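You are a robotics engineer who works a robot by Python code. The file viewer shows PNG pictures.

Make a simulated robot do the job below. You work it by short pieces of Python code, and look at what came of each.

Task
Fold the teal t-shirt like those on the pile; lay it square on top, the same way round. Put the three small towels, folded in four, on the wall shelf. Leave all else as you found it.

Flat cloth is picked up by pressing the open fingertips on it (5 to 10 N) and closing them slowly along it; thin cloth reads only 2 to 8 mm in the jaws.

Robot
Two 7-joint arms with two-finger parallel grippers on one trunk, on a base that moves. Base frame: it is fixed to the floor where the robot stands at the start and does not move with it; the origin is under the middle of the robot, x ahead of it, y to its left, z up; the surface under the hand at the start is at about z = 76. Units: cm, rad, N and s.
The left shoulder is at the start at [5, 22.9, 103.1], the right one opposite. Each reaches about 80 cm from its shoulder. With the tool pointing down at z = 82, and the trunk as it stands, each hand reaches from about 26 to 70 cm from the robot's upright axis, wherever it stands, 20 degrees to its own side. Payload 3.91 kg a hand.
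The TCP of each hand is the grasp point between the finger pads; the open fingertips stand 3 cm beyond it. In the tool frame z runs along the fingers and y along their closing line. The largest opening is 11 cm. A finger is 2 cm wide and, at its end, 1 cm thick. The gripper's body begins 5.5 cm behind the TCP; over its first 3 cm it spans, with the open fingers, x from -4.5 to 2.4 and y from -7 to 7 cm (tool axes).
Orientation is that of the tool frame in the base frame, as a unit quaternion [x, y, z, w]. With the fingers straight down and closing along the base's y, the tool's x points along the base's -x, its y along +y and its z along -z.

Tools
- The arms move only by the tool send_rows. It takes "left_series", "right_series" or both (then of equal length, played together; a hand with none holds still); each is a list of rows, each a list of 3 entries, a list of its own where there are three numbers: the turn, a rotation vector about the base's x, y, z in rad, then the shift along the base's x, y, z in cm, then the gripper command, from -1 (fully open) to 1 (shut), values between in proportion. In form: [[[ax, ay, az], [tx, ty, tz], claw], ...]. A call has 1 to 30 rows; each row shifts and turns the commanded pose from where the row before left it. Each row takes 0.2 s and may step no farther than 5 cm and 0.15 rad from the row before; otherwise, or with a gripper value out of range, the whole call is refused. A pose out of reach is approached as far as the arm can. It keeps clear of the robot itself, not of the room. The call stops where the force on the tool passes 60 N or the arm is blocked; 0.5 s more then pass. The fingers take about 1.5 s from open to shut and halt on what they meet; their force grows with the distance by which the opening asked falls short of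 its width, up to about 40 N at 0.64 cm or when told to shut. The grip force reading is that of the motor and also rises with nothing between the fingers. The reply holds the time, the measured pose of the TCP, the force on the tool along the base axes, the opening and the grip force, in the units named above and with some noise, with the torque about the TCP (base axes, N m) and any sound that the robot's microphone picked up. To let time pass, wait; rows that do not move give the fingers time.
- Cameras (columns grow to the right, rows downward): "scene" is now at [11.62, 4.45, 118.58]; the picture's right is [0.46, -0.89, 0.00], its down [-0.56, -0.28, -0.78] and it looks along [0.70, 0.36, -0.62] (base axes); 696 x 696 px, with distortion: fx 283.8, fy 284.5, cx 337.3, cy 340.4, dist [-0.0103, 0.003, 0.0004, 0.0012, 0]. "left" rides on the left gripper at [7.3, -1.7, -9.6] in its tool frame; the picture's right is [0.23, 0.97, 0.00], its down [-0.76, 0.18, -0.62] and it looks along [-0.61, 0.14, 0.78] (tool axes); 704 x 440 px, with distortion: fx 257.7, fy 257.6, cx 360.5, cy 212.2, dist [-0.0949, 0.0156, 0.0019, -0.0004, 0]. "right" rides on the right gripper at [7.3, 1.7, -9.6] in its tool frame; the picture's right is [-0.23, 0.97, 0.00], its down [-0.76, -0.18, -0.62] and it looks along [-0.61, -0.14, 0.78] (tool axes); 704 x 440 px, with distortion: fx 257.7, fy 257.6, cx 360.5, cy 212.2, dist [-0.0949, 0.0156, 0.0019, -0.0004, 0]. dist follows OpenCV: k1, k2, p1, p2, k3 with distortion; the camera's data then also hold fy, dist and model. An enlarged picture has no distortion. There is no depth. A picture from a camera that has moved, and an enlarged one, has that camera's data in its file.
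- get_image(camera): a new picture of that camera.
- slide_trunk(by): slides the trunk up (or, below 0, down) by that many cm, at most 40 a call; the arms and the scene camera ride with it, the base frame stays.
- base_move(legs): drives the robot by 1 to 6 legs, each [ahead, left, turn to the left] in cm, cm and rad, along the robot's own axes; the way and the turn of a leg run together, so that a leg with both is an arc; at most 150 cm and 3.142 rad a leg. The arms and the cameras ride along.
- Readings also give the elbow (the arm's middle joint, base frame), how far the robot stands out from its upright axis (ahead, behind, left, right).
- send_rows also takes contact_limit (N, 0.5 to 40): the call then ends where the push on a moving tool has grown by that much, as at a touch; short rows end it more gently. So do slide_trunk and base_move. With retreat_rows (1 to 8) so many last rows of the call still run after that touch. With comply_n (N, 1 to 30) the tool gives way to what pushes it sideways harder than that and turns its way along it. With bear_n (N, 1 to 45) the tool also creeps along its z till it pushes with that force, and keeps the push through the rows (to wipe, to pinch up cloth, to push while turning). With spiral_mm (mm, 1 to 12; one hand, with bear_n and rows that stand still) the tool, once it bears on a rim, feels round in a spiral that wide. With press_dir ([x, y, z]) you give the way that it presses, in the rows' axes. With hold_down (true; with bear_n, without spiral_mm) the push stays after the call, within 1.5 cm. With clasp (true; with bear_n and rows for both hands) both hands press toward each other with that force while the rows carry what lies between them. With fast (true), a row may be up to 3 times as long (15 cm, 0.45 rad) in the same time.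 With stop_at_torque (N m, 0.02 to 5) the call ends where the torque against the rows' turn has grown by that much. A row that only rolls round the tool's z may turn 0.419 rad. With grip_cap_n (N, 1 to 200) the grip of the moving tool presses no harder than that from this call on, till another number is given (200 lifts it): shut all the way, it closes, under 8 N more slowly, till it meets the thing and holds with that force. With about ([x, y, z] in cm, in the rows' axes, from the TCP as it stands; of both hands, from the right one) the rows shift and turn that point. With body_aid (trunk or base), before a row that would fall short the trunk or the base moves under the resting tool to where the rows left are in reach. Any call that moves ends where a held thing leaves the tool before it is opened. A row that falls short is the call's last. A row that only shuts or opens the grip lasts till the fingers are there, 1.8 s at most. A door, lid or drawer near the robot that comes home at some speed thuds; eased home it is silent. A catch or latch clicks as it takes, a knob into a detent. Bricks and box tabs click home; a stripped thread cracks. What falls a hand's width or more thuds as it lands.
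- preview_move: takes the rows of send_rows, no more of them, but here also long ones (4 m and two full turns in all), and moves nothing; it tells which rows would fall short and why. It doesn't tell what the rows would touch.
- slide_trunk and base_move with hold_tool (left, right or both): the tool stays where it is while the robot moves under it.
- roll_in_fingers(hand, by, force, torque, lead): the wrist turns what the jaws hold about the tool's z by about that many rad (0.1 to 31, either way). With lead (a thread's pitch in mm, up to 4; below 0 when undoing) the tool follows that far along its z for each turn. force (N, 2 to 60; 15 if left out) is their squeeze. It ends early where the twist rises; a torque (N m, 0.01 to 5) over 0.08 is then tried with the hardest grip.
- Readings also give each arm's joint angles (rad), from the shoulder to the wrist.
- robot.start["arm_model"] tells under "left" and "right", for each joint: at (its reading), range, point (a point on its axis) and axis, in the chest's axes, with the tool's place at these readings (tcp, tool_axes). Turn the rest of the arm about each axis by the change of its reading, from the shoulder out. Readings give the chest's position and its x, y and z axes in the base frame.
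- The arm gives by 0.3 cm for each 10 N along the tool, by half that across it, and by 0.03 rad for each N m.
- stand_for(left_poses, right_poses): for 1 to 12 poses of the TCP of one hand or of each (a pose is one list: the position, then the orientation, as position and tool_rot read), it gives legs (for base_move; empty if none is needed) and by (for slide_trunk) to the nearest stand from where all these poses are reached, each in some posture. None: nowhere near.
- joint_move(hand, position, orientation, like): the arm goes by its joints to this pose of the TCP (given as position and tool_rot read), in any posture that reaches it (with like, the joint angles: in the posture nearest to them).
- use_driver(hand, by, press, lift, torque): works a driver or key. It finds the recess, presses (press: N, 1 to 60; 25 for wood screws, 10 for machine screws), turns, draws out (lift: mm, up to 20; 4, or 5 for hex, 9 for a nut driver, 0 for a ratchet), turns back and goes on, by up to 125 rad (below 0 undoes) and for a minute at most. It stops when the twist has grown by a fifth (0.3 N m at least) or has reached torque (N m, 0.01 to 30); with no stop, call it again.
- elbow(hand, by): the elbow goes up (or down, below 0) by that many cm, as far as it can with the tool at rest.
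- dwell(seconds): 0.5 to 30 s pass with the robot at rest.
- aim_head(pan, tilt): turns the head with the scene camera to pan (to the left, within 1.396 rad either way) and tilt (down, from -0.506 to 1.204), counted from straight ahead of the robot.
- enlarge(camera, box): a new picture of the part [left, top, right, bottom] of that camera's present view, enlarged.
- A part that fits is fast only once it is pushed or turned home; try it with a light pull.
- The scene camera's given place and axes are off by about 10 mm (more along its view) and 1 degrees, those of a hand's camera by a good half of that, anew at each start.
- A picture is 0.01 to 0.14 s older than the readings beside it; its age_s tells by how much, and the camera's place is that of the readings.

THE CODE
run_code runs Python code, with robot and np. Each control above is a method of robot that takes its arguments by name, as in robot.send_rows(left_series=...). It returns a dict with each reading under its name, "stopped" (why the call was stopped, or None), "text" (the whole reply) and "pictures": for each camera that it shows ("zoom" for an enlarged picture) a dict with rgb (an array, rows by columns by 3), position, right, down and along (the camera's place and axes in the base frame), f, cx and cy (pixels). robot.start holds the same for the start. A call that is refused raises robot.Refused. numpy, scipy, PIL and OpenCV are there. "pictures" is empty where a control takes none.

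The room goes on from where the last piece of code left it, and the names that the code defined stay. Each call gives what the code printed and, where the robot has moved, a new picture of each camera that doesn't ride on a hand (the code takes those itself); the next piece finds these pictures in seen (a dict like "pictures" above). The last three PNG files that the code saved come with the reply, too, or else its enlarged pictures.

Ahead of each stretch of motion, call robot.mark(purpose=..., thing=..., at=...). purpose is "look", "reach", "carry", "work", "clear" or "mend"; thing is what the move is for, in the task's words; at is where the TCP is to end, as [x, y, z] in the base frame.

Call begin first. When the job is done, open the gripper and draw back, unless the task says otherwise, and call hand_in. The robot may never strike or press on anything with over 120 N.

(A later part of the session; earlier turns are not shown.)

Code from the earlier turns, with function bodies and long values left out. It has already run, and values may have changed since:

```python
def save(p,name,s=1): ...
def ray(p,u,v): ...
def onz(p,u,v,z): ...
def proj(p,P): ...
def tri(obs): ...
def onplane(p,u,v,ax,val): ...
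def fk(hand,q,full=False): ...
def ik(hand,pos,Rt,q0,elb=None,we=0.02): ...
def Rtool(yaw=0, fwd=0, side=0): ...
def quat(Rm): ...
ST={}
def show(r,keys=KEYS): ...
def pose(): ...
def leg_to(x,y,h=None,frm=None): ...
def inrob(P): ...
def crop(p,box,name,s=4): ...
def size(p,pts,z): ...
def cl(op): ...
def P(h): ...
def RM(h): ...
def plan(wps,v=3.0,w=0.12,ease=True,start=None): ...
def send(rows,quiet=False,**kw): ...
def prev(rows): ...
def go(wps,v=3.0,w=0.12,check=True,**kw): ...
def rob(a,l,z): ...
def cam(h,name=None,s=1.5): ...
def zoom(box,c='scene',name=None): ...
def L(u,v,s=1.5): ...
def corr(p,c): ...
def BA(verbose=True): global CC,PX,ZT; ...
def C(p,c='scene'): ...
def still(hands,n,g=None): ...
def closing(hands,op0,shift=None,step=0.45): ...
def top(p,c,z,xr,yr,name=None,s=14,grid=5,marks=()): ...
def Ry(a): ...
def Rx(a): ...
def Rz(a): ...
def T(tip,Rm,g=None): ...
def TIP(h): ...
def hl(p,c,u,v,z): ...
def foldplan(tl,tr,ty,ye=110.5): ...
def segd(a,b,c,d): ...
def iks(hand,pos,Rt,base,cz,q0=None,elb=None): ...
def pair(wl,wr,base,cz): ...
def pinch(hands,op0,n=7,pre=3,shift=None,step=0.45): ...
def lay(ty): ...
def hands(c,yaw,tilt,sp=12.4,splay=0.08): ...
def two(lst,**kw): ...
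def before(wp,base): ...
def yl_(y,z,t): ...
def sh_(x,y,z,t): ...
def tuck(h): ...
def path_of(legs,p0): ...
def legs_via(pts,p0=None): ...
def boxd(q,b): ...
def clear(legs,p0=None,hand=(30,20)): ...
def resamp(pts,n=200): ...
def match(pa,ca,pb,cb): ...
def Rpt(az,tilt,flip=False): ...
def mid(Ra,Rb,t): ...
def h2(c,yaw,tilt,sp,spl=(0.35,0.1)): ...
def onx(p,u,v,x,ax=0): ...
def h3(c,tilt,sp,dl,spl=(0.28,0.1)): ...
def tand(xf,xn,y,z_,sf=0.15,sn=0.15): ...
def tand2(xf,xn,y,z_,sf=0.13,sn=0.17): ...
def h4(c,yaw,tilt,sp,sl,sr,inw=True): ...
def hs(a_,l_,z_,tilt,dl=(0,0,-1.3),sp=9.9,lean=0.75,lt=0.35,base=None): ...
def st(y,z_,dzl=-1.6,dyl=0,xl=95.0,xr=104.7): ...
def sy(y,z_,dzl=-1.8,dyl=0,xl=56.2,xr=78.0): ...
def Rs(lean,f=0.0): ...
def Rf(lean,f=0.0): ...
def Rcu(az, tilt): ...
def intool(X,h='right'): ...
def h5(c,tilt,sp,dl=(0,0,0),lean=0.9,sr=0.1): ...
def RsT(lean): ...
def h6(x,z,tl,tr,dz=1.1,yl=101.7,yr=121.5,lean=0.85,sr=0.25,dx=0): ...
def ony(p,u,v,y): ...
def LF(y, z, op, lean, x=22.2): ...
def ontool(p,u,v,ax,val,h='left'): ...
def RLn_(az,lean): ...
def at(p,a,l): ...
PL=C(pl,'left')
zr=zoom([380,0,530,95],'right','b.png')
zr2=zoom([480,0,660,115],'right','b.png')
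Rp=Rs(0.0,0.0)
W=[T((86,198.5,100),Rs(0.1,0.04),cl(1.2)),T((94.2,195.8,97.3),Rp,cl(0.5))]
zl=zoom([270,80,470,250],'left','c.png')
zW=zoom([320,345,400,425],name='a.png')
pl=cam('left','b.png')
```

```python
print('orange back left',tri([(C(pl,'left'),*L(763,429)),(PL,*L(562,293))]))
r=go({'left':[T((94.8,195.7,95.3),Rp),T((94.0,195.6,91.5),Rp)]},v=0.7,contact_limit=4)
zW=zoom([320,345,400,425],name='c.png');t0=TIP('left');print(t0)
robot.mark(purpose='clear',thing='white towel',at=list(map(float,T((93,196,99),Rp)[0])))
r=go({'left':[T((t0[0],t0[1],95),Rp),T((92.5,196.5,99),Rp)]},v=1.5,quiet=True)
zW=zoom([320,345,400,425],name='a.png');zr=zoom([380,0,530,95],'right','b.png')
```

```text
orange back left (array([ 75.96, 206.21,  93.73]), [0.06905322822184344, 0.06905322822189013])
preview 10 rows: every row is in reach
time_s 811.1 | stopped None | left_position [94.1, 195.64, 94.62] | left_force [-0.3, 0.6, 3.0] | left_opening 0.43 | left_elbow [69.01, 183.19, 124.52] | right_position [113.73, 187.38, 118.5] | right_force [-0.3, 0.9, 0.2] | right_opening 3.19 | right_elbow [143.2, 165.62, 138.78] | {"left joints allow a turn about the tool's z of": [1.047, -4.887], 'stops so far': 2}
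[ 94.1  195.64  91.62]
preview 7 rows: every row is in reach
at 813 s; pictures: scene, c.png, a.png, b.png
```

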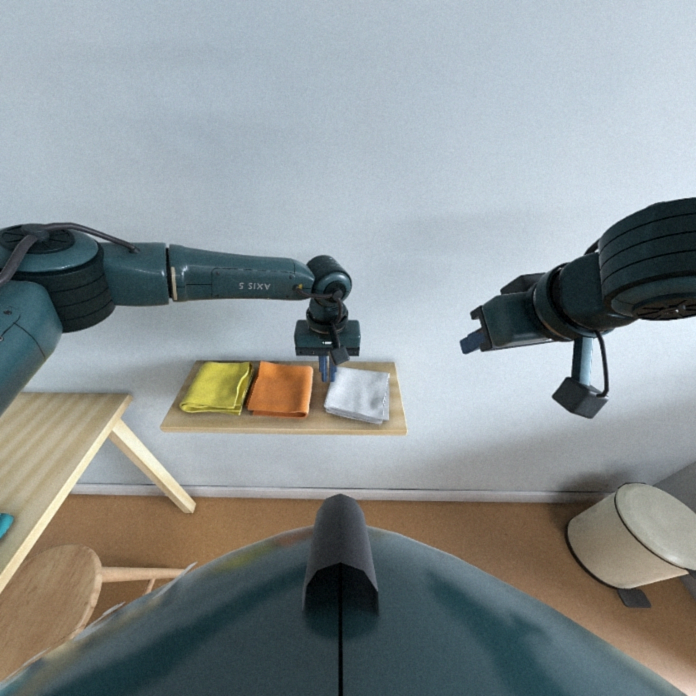

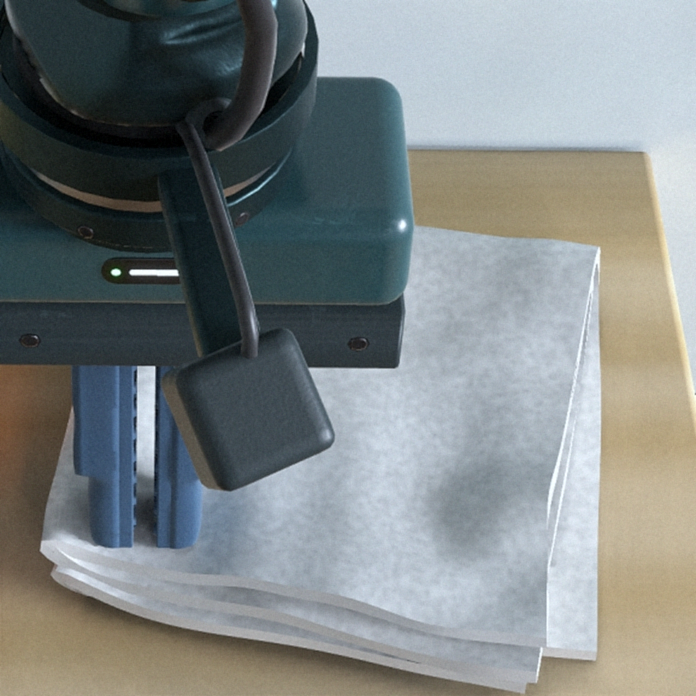

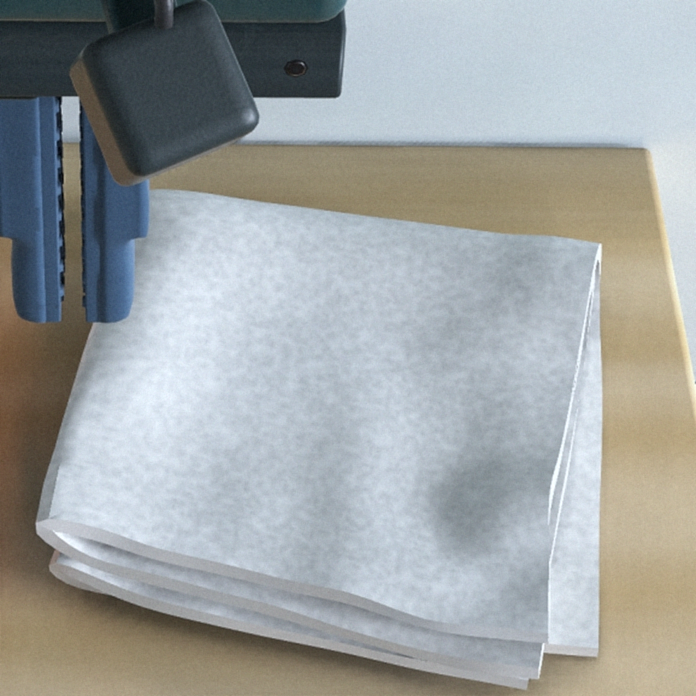

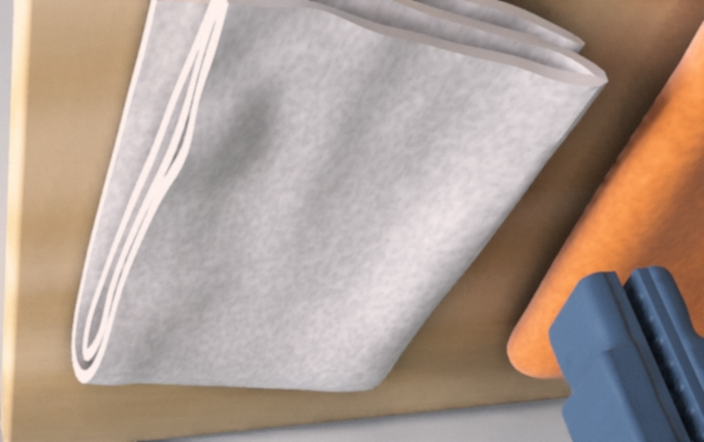

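```python
wl=[T((88,193,106),Rs(0.05,0.05),cl(4)),T((74,186,114),Rs(0.1,0.2),-1.0)]
wr=[(P('right'),RM('right'),cl(6)),(P('right'),RM('right'),-1.0)]
robot.mark(purpose='clear',thing='towels on the wall shelf',at=list(map(float,wl[-1][0])))
r=go({'left':wl,'right':wr},v=2.5,w=0.1)
zO=zoom([150,320,420,470],name='a.png');pl=cam('left','b.png')
```

```text
preview 12 rows: every row is in reach
time_s 815.7 | stopped None | left_position [73.66, 185.42, 116.89] | left_force [-0.6, 1.0, 0.0] | left_opening 11.0 | left_elbow [45.3, 167.5, 133.9] | right_position [113.76, 187.36, 118.47] | right_force [0.0, 0.8, 0.2] | right_opening 10.96 | right_elbow [143.3, 165.5, 138.7] | {"left joints allow a turn about the tool's z of": [0.873, -5.061], "right joints allow a turn about the tool's z of": [1.745, -4.189], 'stops so far': 2}
at 816 s; pictures: scene, a.png, b.png
```

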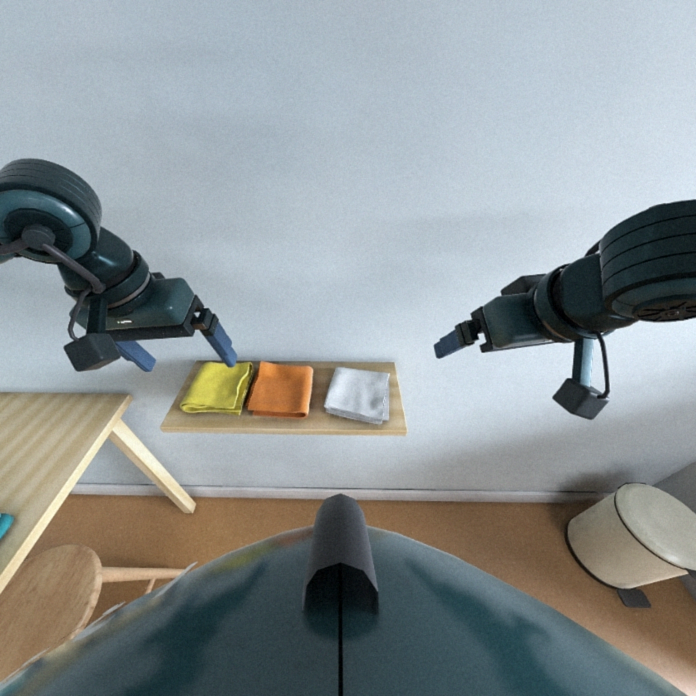

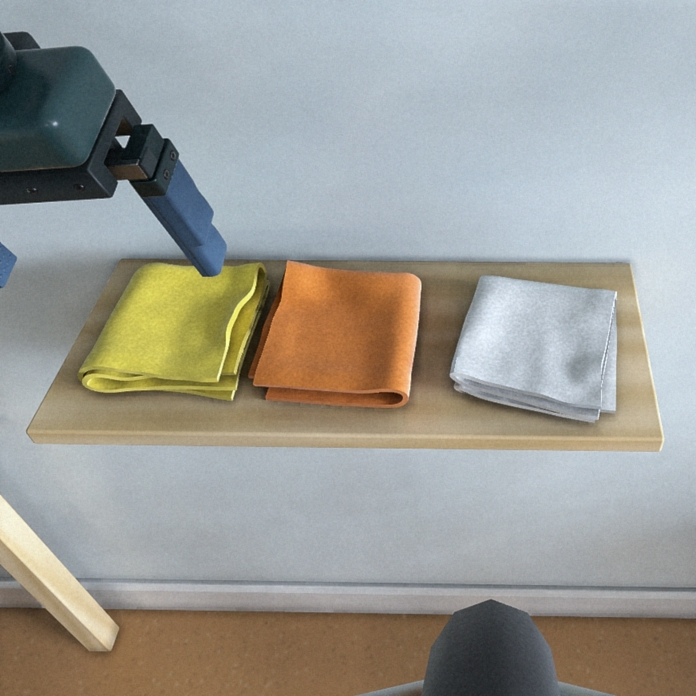

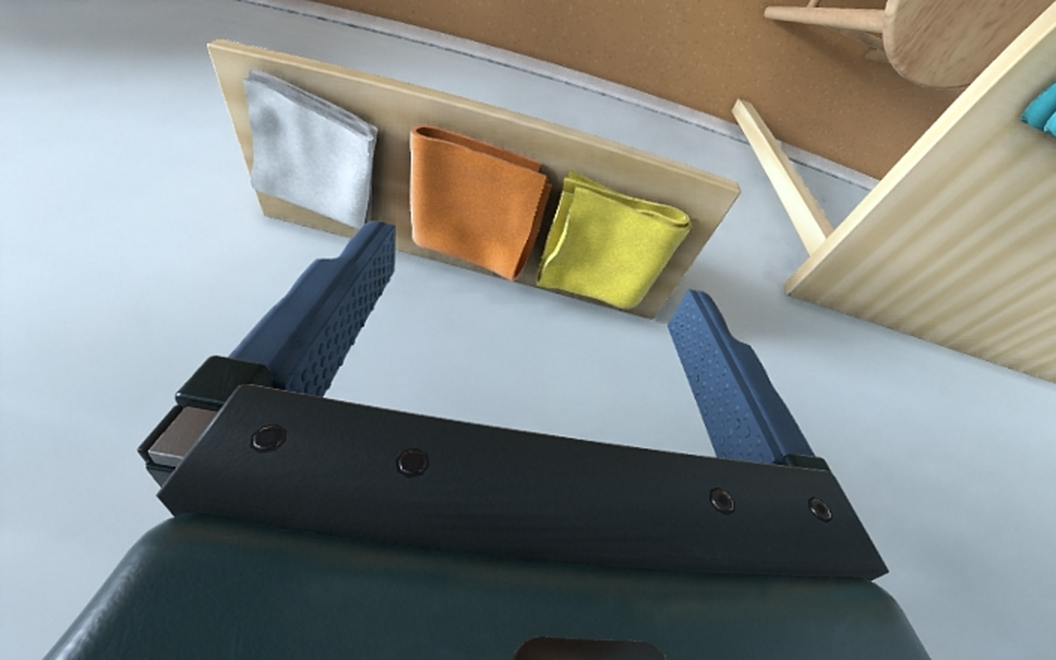

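Request:
hand_in()

```text
Handed in.
```

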